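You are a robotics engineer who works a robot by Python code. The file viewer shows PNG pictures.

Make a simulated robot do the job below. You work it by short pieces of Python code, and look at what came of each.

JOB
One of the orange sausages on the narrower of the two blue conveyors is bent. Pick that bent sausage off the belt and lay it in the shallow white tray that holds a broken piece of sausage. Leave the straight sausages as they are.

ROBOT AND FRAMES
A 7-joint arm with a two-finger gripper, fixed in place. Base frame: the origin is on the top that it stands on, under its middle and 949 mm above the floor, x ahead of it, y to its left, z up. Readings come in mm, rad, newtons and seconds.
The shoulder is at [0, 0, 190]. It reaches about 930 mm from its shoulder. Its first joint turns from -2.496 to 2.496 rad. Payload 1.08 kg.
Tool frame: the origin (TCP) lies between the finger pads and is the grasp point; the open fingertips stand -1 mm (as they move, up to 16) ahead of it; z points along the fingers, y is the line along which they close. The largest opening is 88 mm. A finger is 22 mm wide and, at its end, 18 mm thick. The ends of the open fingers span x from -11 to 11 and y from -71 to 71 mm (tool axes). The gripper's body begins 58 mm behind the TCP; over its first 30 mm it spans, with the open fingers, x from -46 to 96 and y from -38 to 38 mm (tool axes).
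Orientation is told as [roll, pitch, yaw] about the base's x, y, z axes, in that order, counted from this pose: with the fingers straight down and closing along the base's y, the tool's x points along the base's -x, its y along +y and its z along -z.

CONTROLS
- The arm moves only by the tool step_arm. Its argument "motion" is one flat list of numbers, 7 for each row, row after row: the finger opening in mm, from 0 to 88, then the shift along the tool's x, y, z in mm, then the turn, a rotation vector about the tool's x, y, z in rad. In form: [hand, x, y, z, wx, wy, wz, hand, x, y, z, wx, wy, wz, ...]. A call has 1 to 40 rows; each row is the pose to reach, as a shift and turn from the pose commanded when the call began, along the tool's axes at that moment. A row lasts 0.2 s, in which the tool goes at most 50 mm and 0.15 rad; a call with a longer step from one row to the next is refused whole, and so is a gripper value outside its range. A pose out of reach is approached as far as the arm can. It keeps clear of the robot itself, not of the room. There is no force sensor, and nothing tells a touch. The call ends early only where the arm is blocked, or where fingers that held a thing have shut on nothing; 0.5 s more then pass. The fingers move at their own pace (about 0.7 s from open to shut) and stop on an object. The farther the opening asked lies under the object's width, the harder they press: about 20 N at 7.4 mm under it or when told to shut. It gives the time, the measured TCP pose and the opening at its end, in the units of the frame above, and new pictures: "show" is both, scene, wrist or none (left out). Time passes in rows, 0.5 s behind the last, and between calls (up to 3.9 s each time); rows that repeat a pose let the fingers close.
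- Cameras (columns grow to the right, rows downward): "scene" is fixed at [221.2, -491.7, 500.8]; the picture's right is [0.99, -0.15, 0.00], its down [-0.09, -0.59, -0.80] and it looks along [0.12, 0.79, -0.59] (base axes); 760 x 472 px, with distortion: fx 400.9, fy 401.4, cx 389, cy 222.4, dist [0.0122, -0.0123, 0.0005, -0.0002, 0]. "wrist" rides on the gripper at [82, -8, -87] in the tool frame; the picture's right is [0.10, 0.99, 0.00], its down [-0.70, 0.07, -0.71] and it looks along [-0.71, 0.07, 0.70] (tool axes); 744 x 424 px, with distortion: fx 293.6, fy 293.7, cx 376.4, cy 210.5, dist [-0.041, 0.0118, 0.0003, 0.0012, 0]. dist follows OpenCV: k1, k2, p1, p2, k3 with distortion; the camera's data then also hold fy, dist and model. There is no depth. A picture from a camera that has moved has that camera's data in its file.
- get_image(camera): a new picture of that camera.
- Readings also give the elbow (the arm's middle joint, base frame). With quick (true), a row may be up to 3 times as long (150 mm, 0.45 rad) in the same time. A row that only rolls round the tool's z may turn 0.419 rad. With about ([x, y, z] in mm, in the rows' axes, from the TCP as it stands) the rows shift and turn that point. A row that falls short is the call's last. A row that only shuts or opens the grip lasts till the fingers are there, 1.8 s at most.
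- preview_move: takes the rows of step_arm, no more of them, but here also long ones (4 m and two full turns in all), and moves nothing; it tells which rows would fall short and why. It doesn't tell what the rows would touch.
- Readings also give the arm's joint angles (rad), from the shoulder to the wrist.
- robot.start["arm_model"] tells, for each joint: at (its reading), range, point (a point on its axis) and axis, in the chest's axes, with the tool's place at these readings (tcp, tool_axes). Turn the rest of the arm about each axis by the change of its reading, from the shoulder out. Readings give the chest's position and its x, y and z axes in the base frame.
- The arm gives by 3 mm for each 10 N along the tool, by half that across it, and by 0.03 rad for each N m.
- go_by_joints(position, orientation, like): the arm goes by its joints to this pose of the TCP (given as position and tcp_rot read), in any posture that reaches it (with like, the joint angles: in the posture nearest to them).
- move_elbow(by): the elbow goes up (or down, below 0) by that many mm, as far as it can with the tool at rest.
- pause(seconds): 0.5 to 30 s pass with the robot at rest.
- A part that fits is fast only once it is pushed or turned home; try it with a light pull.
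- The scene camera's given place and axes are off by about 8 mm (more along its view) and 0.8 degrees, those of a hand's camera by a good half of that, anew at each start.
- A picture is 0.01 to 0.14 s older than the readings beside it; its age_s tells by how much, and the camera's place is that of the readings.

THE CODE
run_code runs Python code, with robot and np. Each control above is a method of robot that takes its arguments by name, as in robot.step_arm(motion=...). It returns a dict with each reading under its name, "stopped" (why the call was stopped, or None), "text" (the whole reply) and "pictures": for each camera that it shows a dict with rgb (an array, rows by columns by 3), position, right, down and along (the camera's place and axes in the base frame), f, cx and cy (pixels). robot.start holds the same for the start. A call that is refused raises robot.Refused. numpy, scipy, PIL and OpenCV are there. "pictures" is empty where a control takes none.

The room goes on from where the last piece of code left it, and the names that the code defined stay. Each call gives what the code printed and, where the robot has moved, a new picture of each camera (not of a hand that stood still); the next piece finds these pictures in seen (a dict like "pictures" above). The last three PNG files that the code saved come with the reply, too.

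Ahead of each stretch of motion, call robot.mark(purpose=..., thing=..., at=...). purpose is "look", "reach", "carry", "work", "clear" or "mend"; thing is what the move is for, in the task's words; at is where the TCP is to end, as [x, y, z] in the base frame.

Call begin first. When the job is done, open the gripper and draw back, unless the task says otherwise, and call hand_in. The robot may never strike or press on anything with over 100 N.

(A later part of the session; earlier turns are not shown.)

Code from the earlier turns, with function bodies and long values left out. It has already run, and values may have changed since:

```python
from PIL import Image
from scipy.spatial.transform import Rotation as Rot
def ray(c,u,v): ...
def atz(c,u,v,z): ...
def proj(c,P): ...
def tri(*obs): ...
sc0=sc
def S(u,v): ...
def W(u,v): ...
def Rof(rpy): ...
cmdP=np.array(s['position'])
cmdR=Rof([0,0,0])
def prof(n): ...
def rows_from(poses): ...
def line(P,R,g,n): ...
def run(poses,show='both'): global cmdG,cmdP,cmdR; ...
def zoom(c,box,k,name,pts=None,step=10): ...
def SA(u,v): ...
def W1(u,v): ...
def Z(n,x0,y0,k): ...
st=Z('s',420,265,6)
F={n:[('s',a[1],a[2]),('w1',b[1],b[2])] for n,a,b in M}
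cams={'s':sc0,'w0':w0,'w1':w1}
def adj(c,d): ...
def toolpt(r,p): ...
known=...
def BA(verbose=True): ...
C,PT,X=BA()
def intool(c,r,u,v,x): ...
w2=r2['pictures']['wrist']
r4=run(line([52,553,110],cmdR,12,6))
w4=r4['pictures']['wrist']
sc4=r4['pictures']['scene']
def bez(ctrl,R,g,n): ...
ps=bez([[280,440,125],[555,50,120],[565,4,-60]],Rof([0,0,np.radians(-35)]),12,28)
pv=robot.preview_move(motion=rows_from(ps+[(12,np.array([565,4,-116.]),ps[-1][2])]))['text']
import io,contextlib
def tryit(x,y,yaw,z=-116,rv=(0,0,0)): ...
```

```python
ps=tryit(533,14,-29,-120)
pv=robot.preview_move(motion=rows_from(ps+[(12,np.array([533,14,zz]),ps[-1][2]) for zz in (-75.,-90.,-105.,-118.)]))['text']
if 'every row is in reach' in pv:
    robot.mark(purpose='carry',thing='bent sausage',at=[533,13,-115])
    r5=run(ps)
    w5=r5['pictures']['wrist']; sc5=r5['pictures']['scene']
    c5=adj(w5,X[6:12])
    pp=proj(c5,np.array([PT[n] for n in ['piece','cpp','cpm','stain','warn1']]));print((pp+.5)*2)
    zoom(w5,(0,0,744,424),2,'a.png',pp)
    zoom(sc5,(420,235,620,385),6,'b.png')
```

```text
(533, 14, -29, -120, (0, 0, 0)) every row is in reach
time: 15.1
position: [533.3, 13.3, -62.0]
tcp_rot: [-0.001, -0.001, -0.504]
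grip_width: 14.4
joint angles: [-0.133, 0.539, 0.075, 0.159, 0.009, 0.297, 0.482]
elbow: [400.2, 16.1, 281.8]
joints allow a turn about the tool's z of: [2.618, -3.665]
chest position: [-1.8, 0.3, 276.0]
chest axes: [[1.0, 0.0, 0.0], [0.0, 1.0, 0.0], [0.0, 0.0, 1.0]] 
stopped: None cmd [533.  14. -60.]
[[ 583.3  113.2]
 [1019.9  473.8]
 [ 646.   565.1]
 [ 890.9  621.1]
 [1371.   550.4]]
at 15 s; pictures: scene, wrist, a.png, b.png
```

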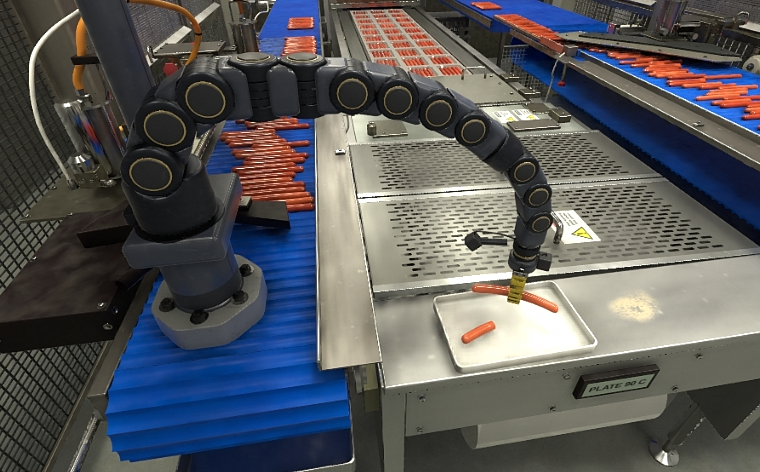

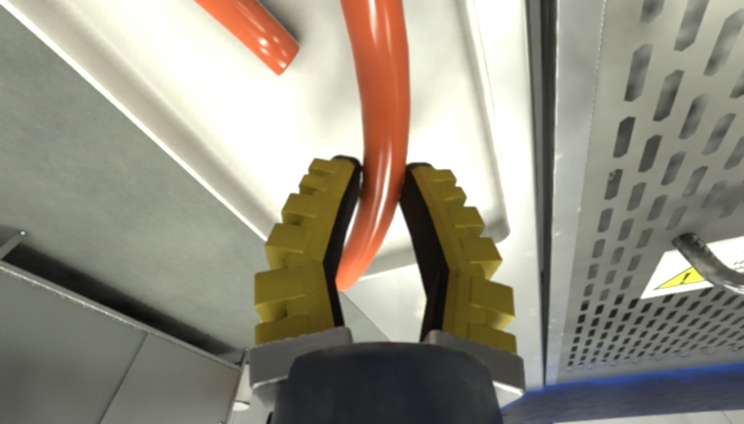

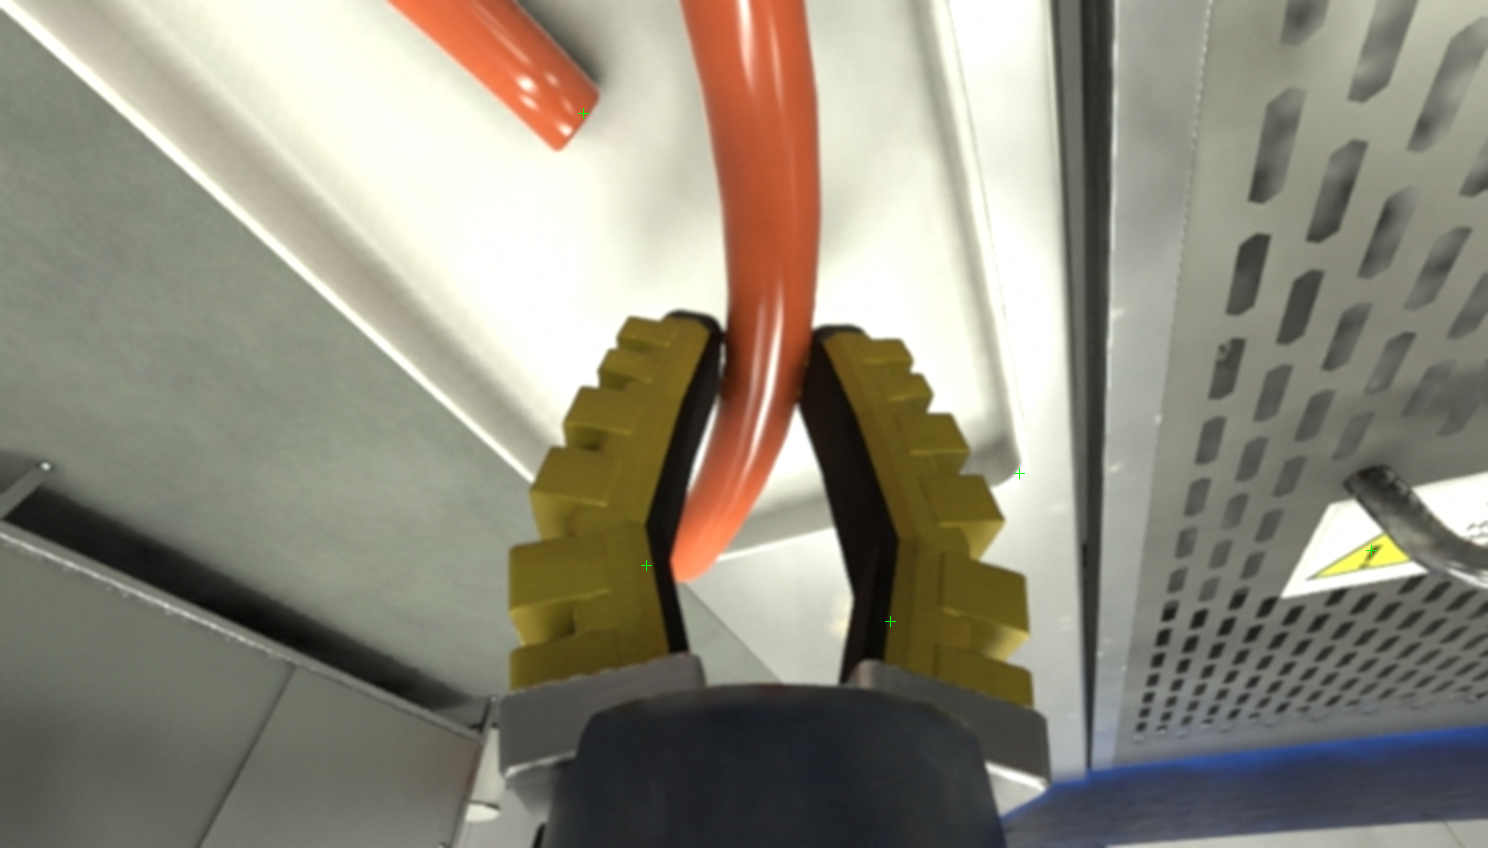

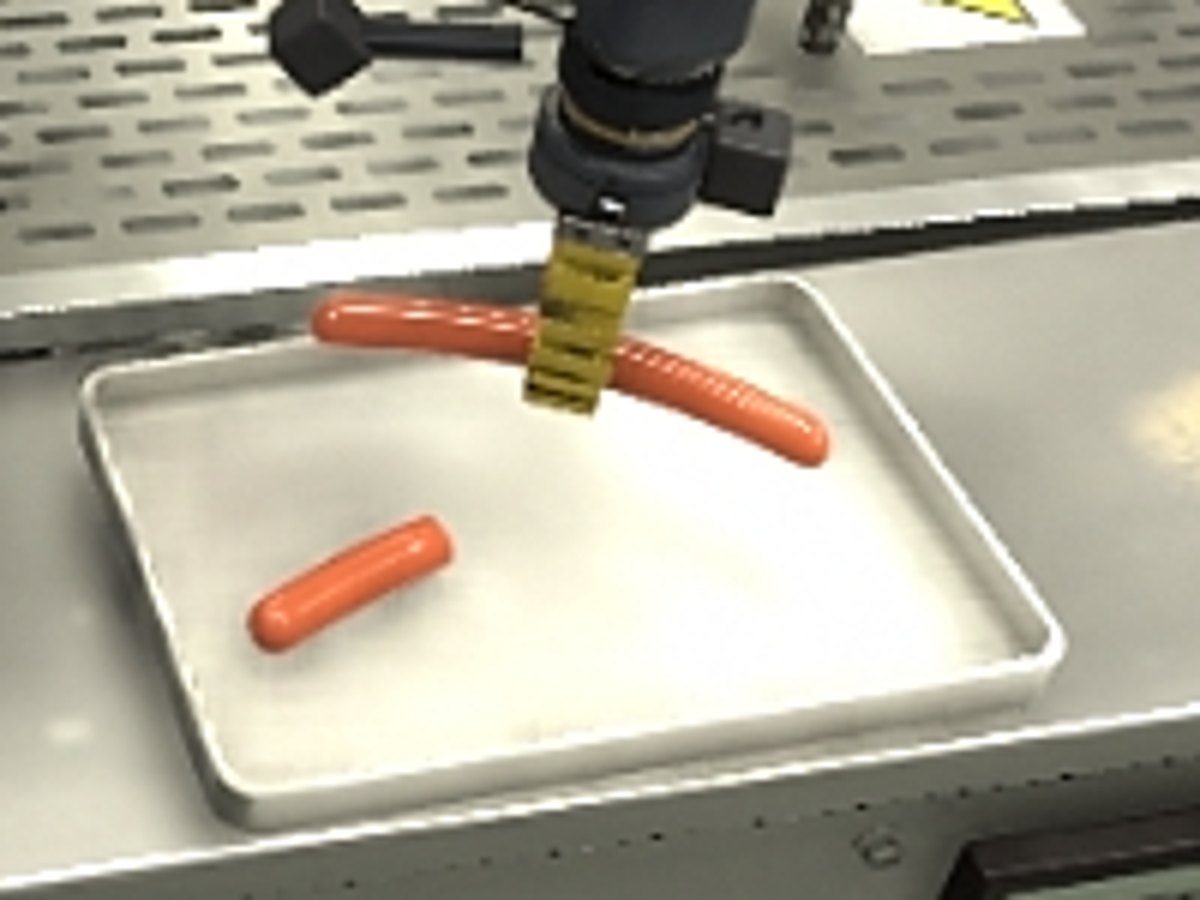

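```python
cams['w5']=w5; cams['w2']=w2
w5f=Z('w5',0,0,2); w2f=Z('w2',0,0,2); s5=Z('s',420,235,6)
F['piece'].append(w5f(578,122));F['cpp'].append(w5f(1016,476));F['warn1'].append(w5f(1370,556))
for n,(u,v) in dict(A=(1213,447),m=(957,326),n=(1068,256),p=(1296,174),f=(376,453),g=(305,448),s1=(1136,658),s2=(1168,658),s3=(1121,677),s4=(1154,673),stain=(423,716)).items(): F[n].append(w2f(u,v))
known.append((s5(559,409),toolpt(r5,[0,-19,14]),1.0))
C,PT,X=BA()
print(tri((C['w5'],*w5f(578,122)[1:]),(C['s'],*st(438,358)[1:])))
print(tri((C['w5'],*w5f(693,556)[1:]),(C['s'],*s5(806,440)[1:])))
print([atz(C['s'],*s5(u,v)[1:],-68) for u,v in [(335,320),(806,440)]])
print([atz(C['w5'],*w5f(u,v)[1:],-112) for u,v in [(940,10),(985,250),(10,10),(520,475)]])
print(np.linalg.norm(atz(C['w5'],*w5f(558,151)[1:],PT['piece'][2])-atz(C['w5'],*w5f(600,95)[1:],PT['piece'][2])))
```

```text
cost 17.91076187252268 102 scene [-0.1 -0.1  0.3] [-8.2 -6.2  1.5] wrist [ 0.   0.4 -0.1] [-0.5  1.4  2. ]
bent [111.1 527.5  26.5] [1.6 2.2 2. ] [0.4, 0.3]
A [138.1 713.    7.4] [1.8 2.6 1.8] [0.2, 0.5, 0.4]
b [137.4 515.    7.4] [1.6 2.3 1.8] [0.2, 0.1]
c [128.1 489.8   7.3] [1.5 2.3 1.8] [0.2, 0.2]
f [106.4 413.1   7.5] [1.4 2.3 1.8] [0.2, 0.5, 0.3]
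g [100.7 388.5   7.7] [1.4 2.3 1.8] [0.2, 0.3, 0.4]
h [130.7 362.3   7.3] [1.4 2.4 1.8] [0.1, 0.1]
i [131.2 338.7   7.8] [1.4 2.4 1.8] [0.3, 0.3]
j [143.9 313.    7.5] [1.5 2.4 1.8] [0.3, 0.3]
k [152.8 291.    7.5] [1.5 2.4 1.8] [0.1, 0.2]
l [152.9 263.3   7.4] [1.4 2.4 1.8] [0.1, 0.2]
m [ 74.2 613.5   7.5] [1.5 2.3 1.8] [0.2, 0.5, 0.4]
n [ 54.1 640.    7.4] [1.4 2.3 1.8] [0.1, 0.3, 0.2]
p [ 37.1 689.4   7.4] [1.4 2.5 1.8] [0.2, 0.6, 0.4]
piece [ 487.6  -12.1 -122.2] [1.4 2.  2.2] [0.1, 1.0, 0.2, 0.2]
cpp [ 650.6   69.5 -111.2] [1.9 2.1 2.2] [0.6, 1.1, 0.4, 0.2]
cpm [ 655.   -90.2 -113.2] [1.9 2.2 2.3] [0.4, 0.5, 1.1]
stain [ 798.9   -9.3 -136. ] [2.2 2.4 2.4] [0.2, 0.5, 0.4, 0.9]
warn1 [ 817.7  237.5 -131.2] [2.9 2.7 2.7] [0.6, 0.6, 0.3]
warn2 [ 822.3  589.  -134.3] [3.1 3.4 3.2] [0.2, 0.1, 0.6]
s1 [ 725.6  953.  -146.7] [3.3 3.7 3.2] [0.4, 0.3, 0.4, 0.4]
s2 [ 728.9  992.4 -146.4] [3.4 3.8 3.3] [0.2, 0.3, 0.3, 0.4]
s3 [ 783.9  954.7 -146.2] [3.5 3.8 3.3] [0.1, 0.3, 0.2, 0.1]
s4 [ 778.1  993.8 -146.1] [3.6 3.9 3.4] [0.1, 0.1, 0.3, 0.3]
warn3 [ 949.1 1013.6 -146.7] [4.6 5.1 4.1] [0.2, 0.7, 0.2]
warn4 [1045.5 1022.4 -148.2] [5.1 5.3 4.3] [0.1, 0.5, 0.3]
lab [ 902.2 1105.2 -147.6] [4.7 5.4 4.1] [0.3, 0.4, 0.3]
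(array([ 487.6,  -12.2, -122. ]), [np.float64(0.08694898904849012), np.float64(0.08694898904851872)])
(array([592.7, -31.5, -70.5]), [np.float64(1.2853084466937748), np.float64(1.2853084466938423)])
[array([462.8,  37.1, -68. ]), array([589.7, -34.6, -68. ])]
[array([ 495.6,   69.5, -112. ]), array([ 552.7,   70.6, -112. ]), array([ 423.4, -100.1, -112. ]), array([ 579.7,  -98.5, -112. ])]
17.784332071408038
at 15 s; pictures: none, as the robot has not moved
```

```python
r6=run(line([534,13,-113],cmdR,12,6))
w6=r6['pictures']['wrist']; sc6=r6['pictures']['scene']
c6=adj(w6,X[6:12])
zoom(w6,(0,0,744,424),2,'a.png',proj(c6,np.array([PT[n] for n in ['piece','cpp','cpm','stain','warn1']])))
zoom(sc6,(420,235,620,385),6,'b.png')
```

```text
time: 16.8
position: [535.7, 11.0, -112.4]
tcp_rot: [-0.001, -0.001, -0.504]
grip_width: 14.4
joint angles: [-0.12, 0.606, 0.066, 0.101, 0.04, 0.307, 0.473]
elbow: [397.5, 14.0, 229.2]
joints allow a turn about the tool's z of: [2.618, -3.665]
chest position: [-1.8, 0.3, 276.0]
chest axes: [[1.0, 0.0, 0.0], [0.0, 1.0, 0.0], [0.0, 0.0, 1.0]] 
stopped: None cmd [ 534.   13. -113.]
at 17 s; pictures: scene, wrist, a.png, b.png
```

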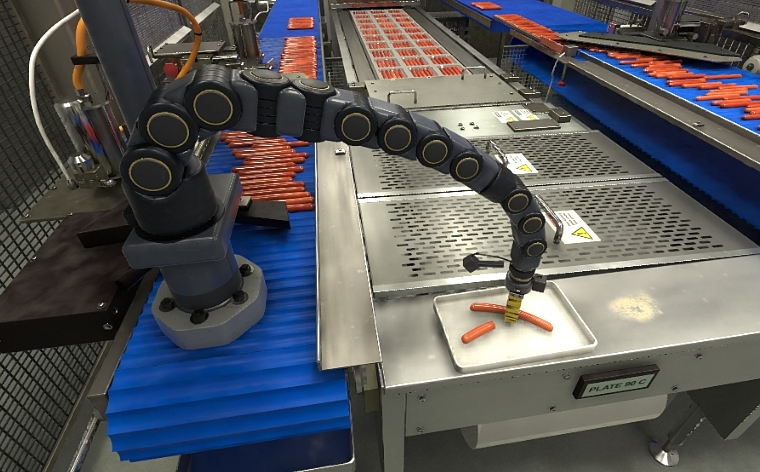

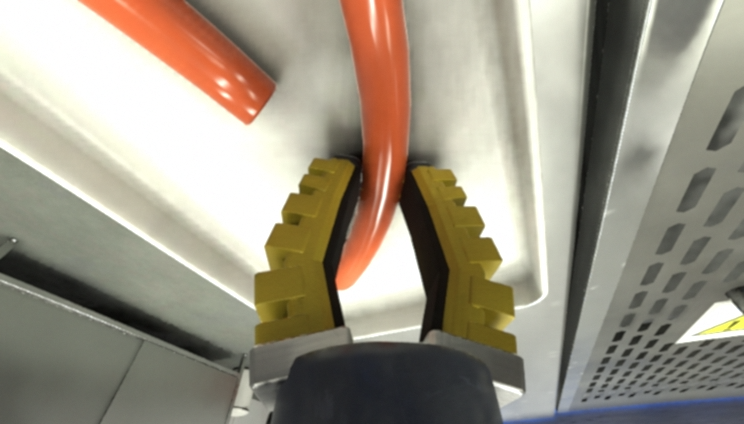

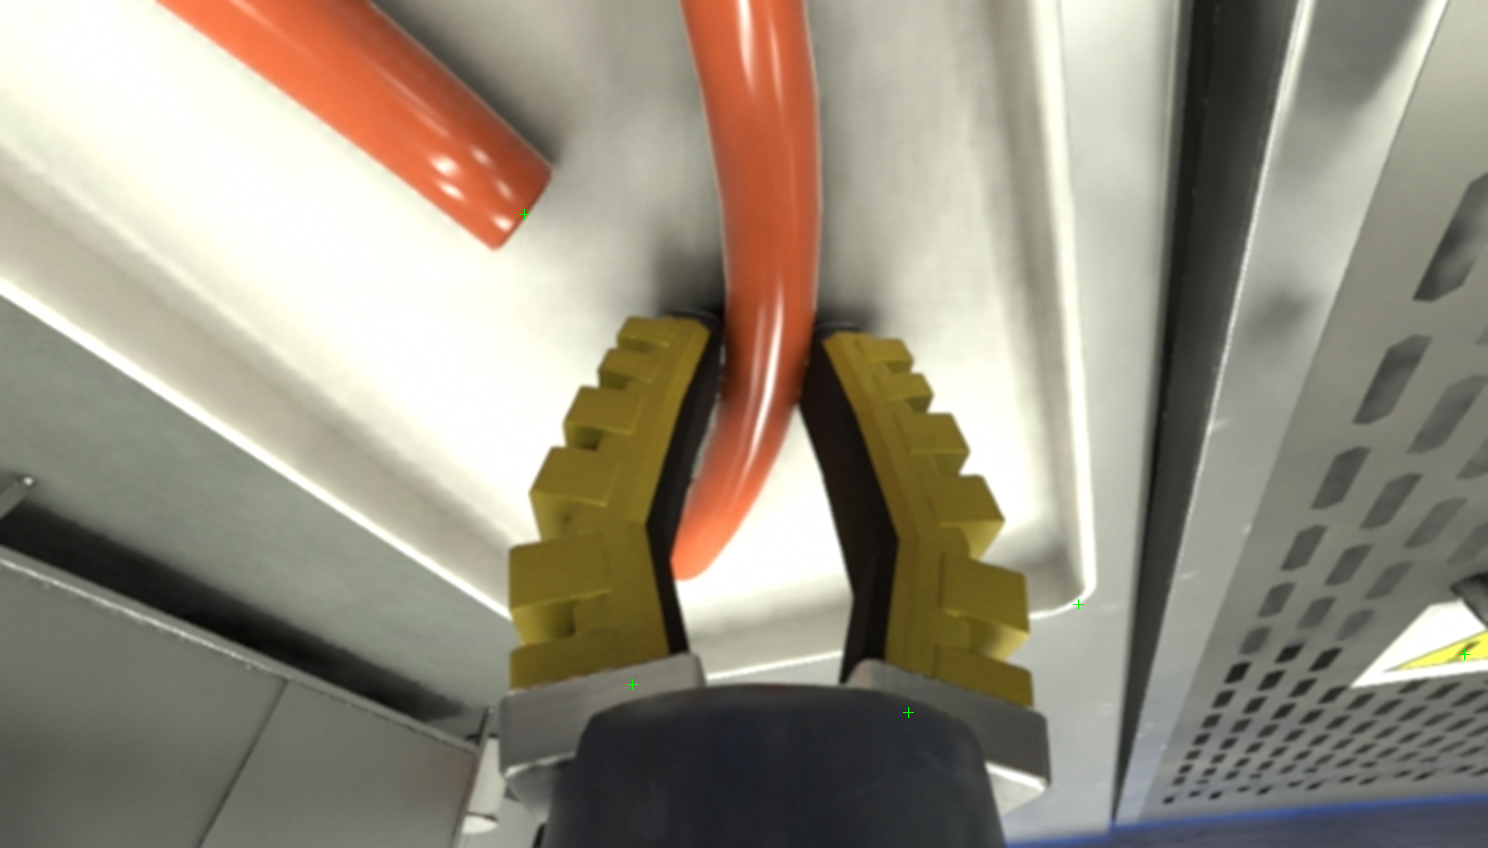

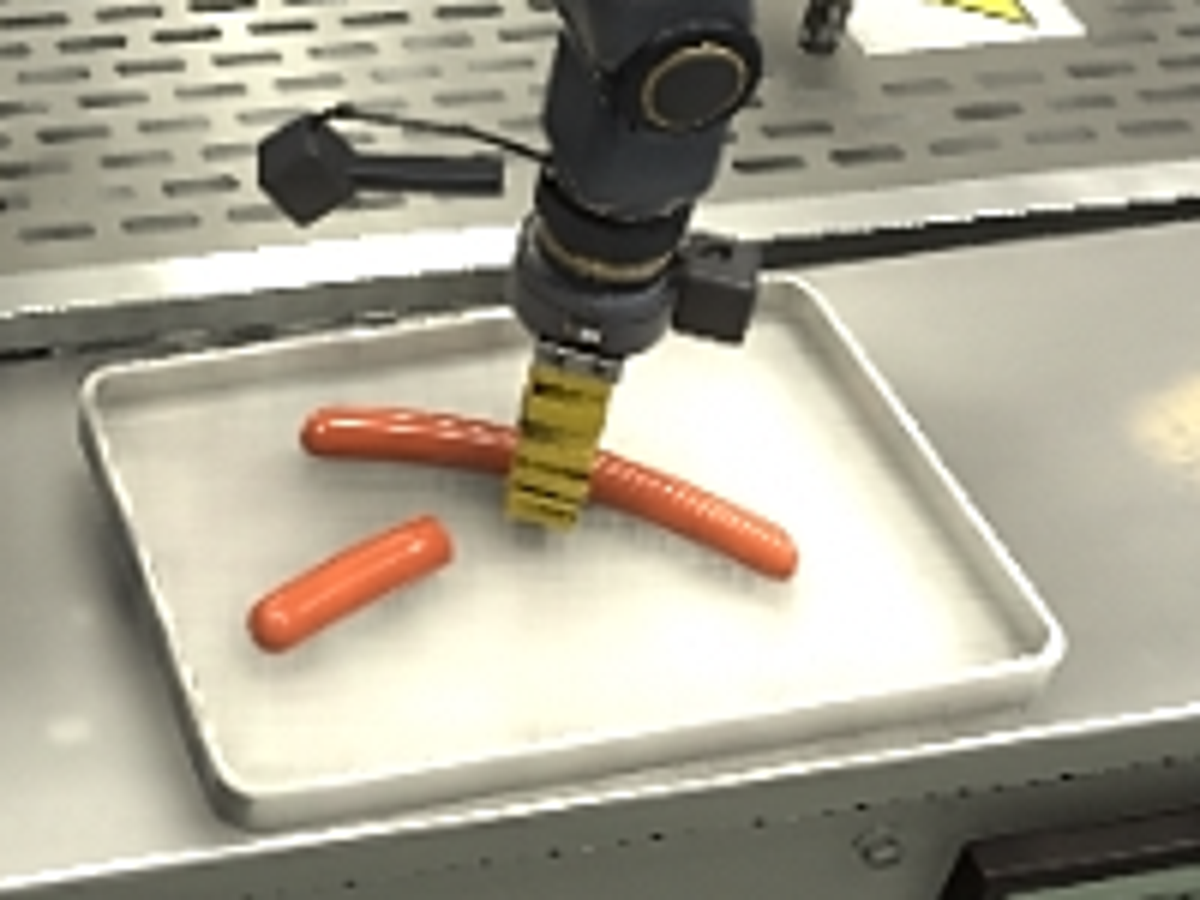

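```python
robot.mark(purpose='clear',thing='bent sausage',at=[525,13,30])
Pd=np.array([534,13,-115.5]);Pu=np.array([525,13,30.])
ps=[(12,Pd,cmdR),(36,Pd,cmdR)]
for a in prof(8):
    ps.append((36+52*np.clip((a-.2)/.6,0,1),Pd+(Pu-Pd)*a,cmdR))
r7=run(ps)
w7=r7['pictures']['wrist']; sc7=r7['pictures']['scene']
zoom(sc7,(420,235,620,385),6,'a.png')
A_=Image.fromarray(sc0['rgb']).crop((205,95,325,220)).resize((720,750),Image.BICUBIC)
B_=Image.fromarray(sc7['rgb']).crop((205,95,325,220)).resize((720,750),Image.BICUBIC)
Image.fromarray(np.hstack([np.array(A_),np.array(B_)])).save('b.png')
```

```text
time: 19.4
position: [526.3, 11.3, 28.5]
tcp_rot: [-0.001, 0.0, -0.502]
grip_width: 87.8
joint angles: [-0.129, 0.438, 0.086, 0.227, -0.052, 0.305, 0.499]
elbow: [391.3, 11.3, 370.6]
joints allow a turn about the tool's z of: [2.793, -3.84]
chest position: [-1.8, 0.3, 276.0]
chest axes: [[1.0, 0.0, 0.0], [0.0, 1.0, 0.0], [0.0, 0.0, 1.0]] 
stopped: None cmd [525.  13.  30.]
at 19 s; pictures: scene, wrist, a.png, b.png
```

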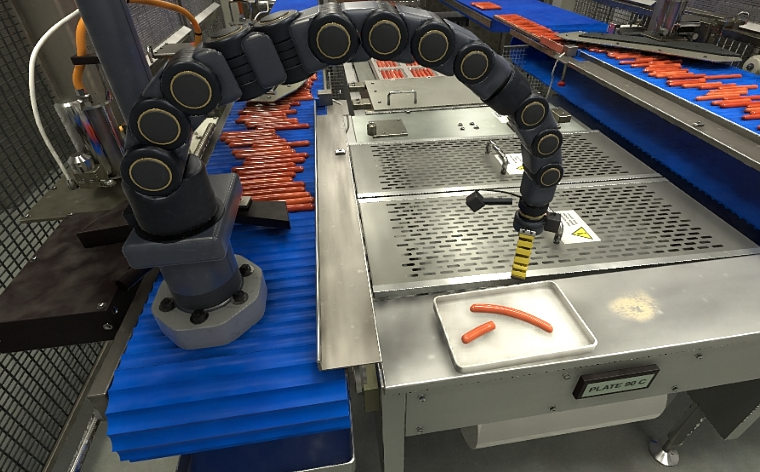

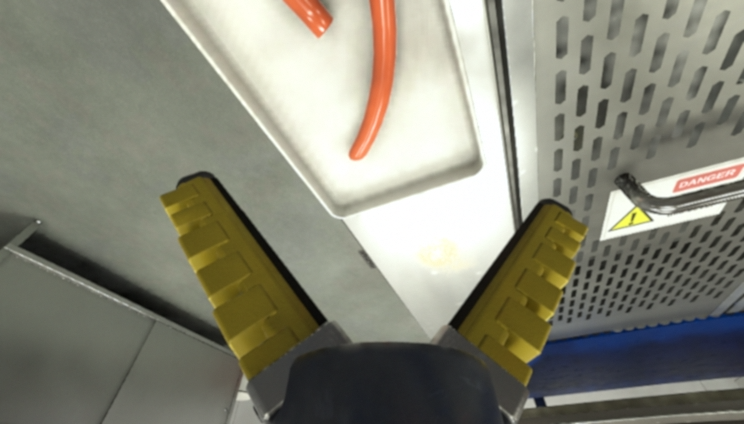

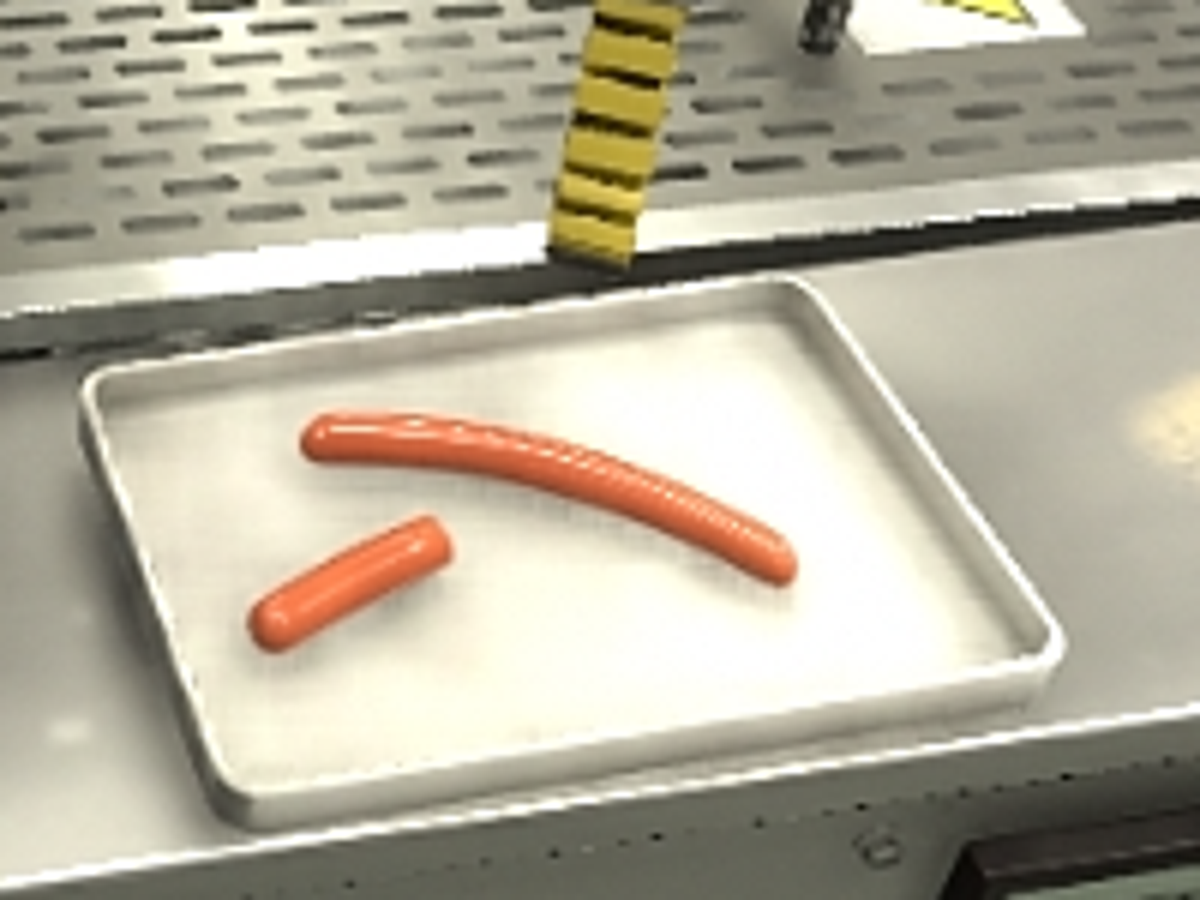

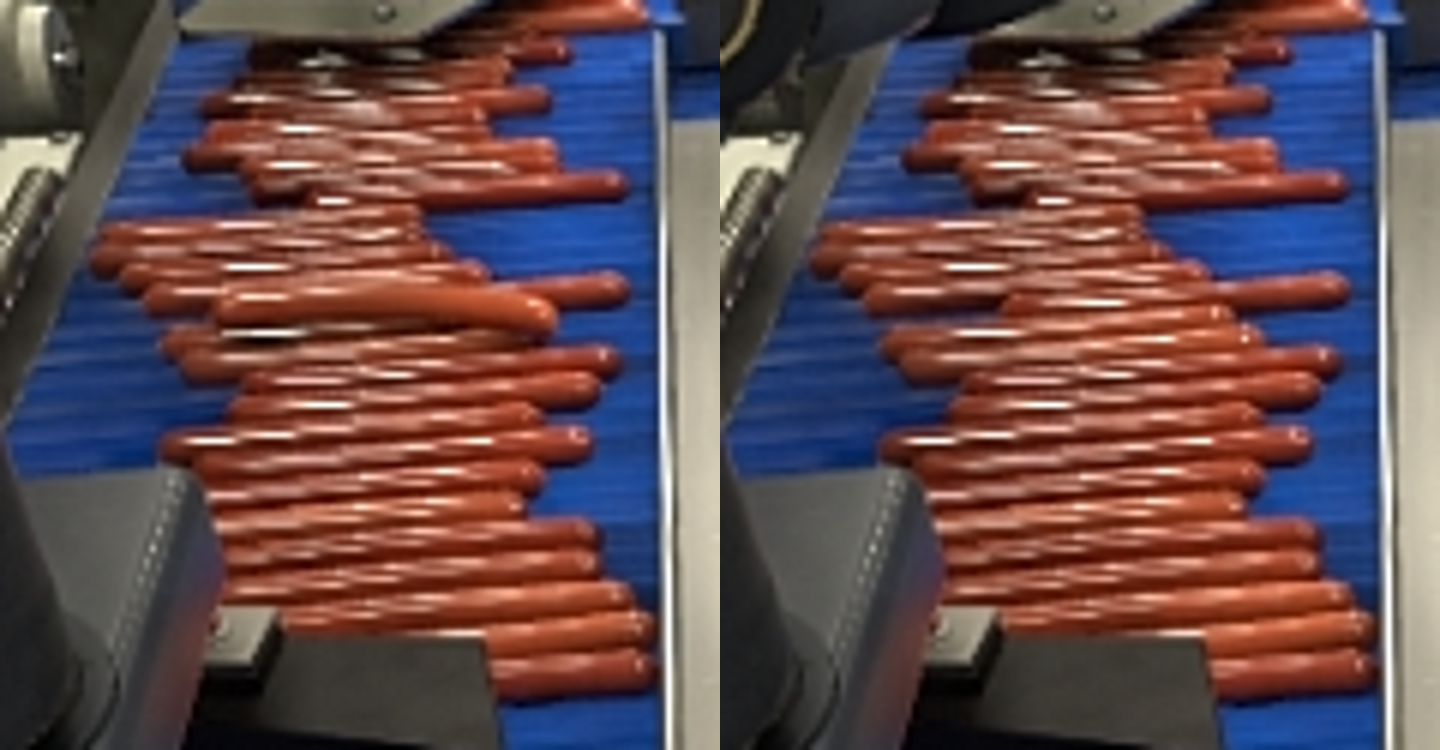

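Request:
hand_in()

```text
Handed in.
```

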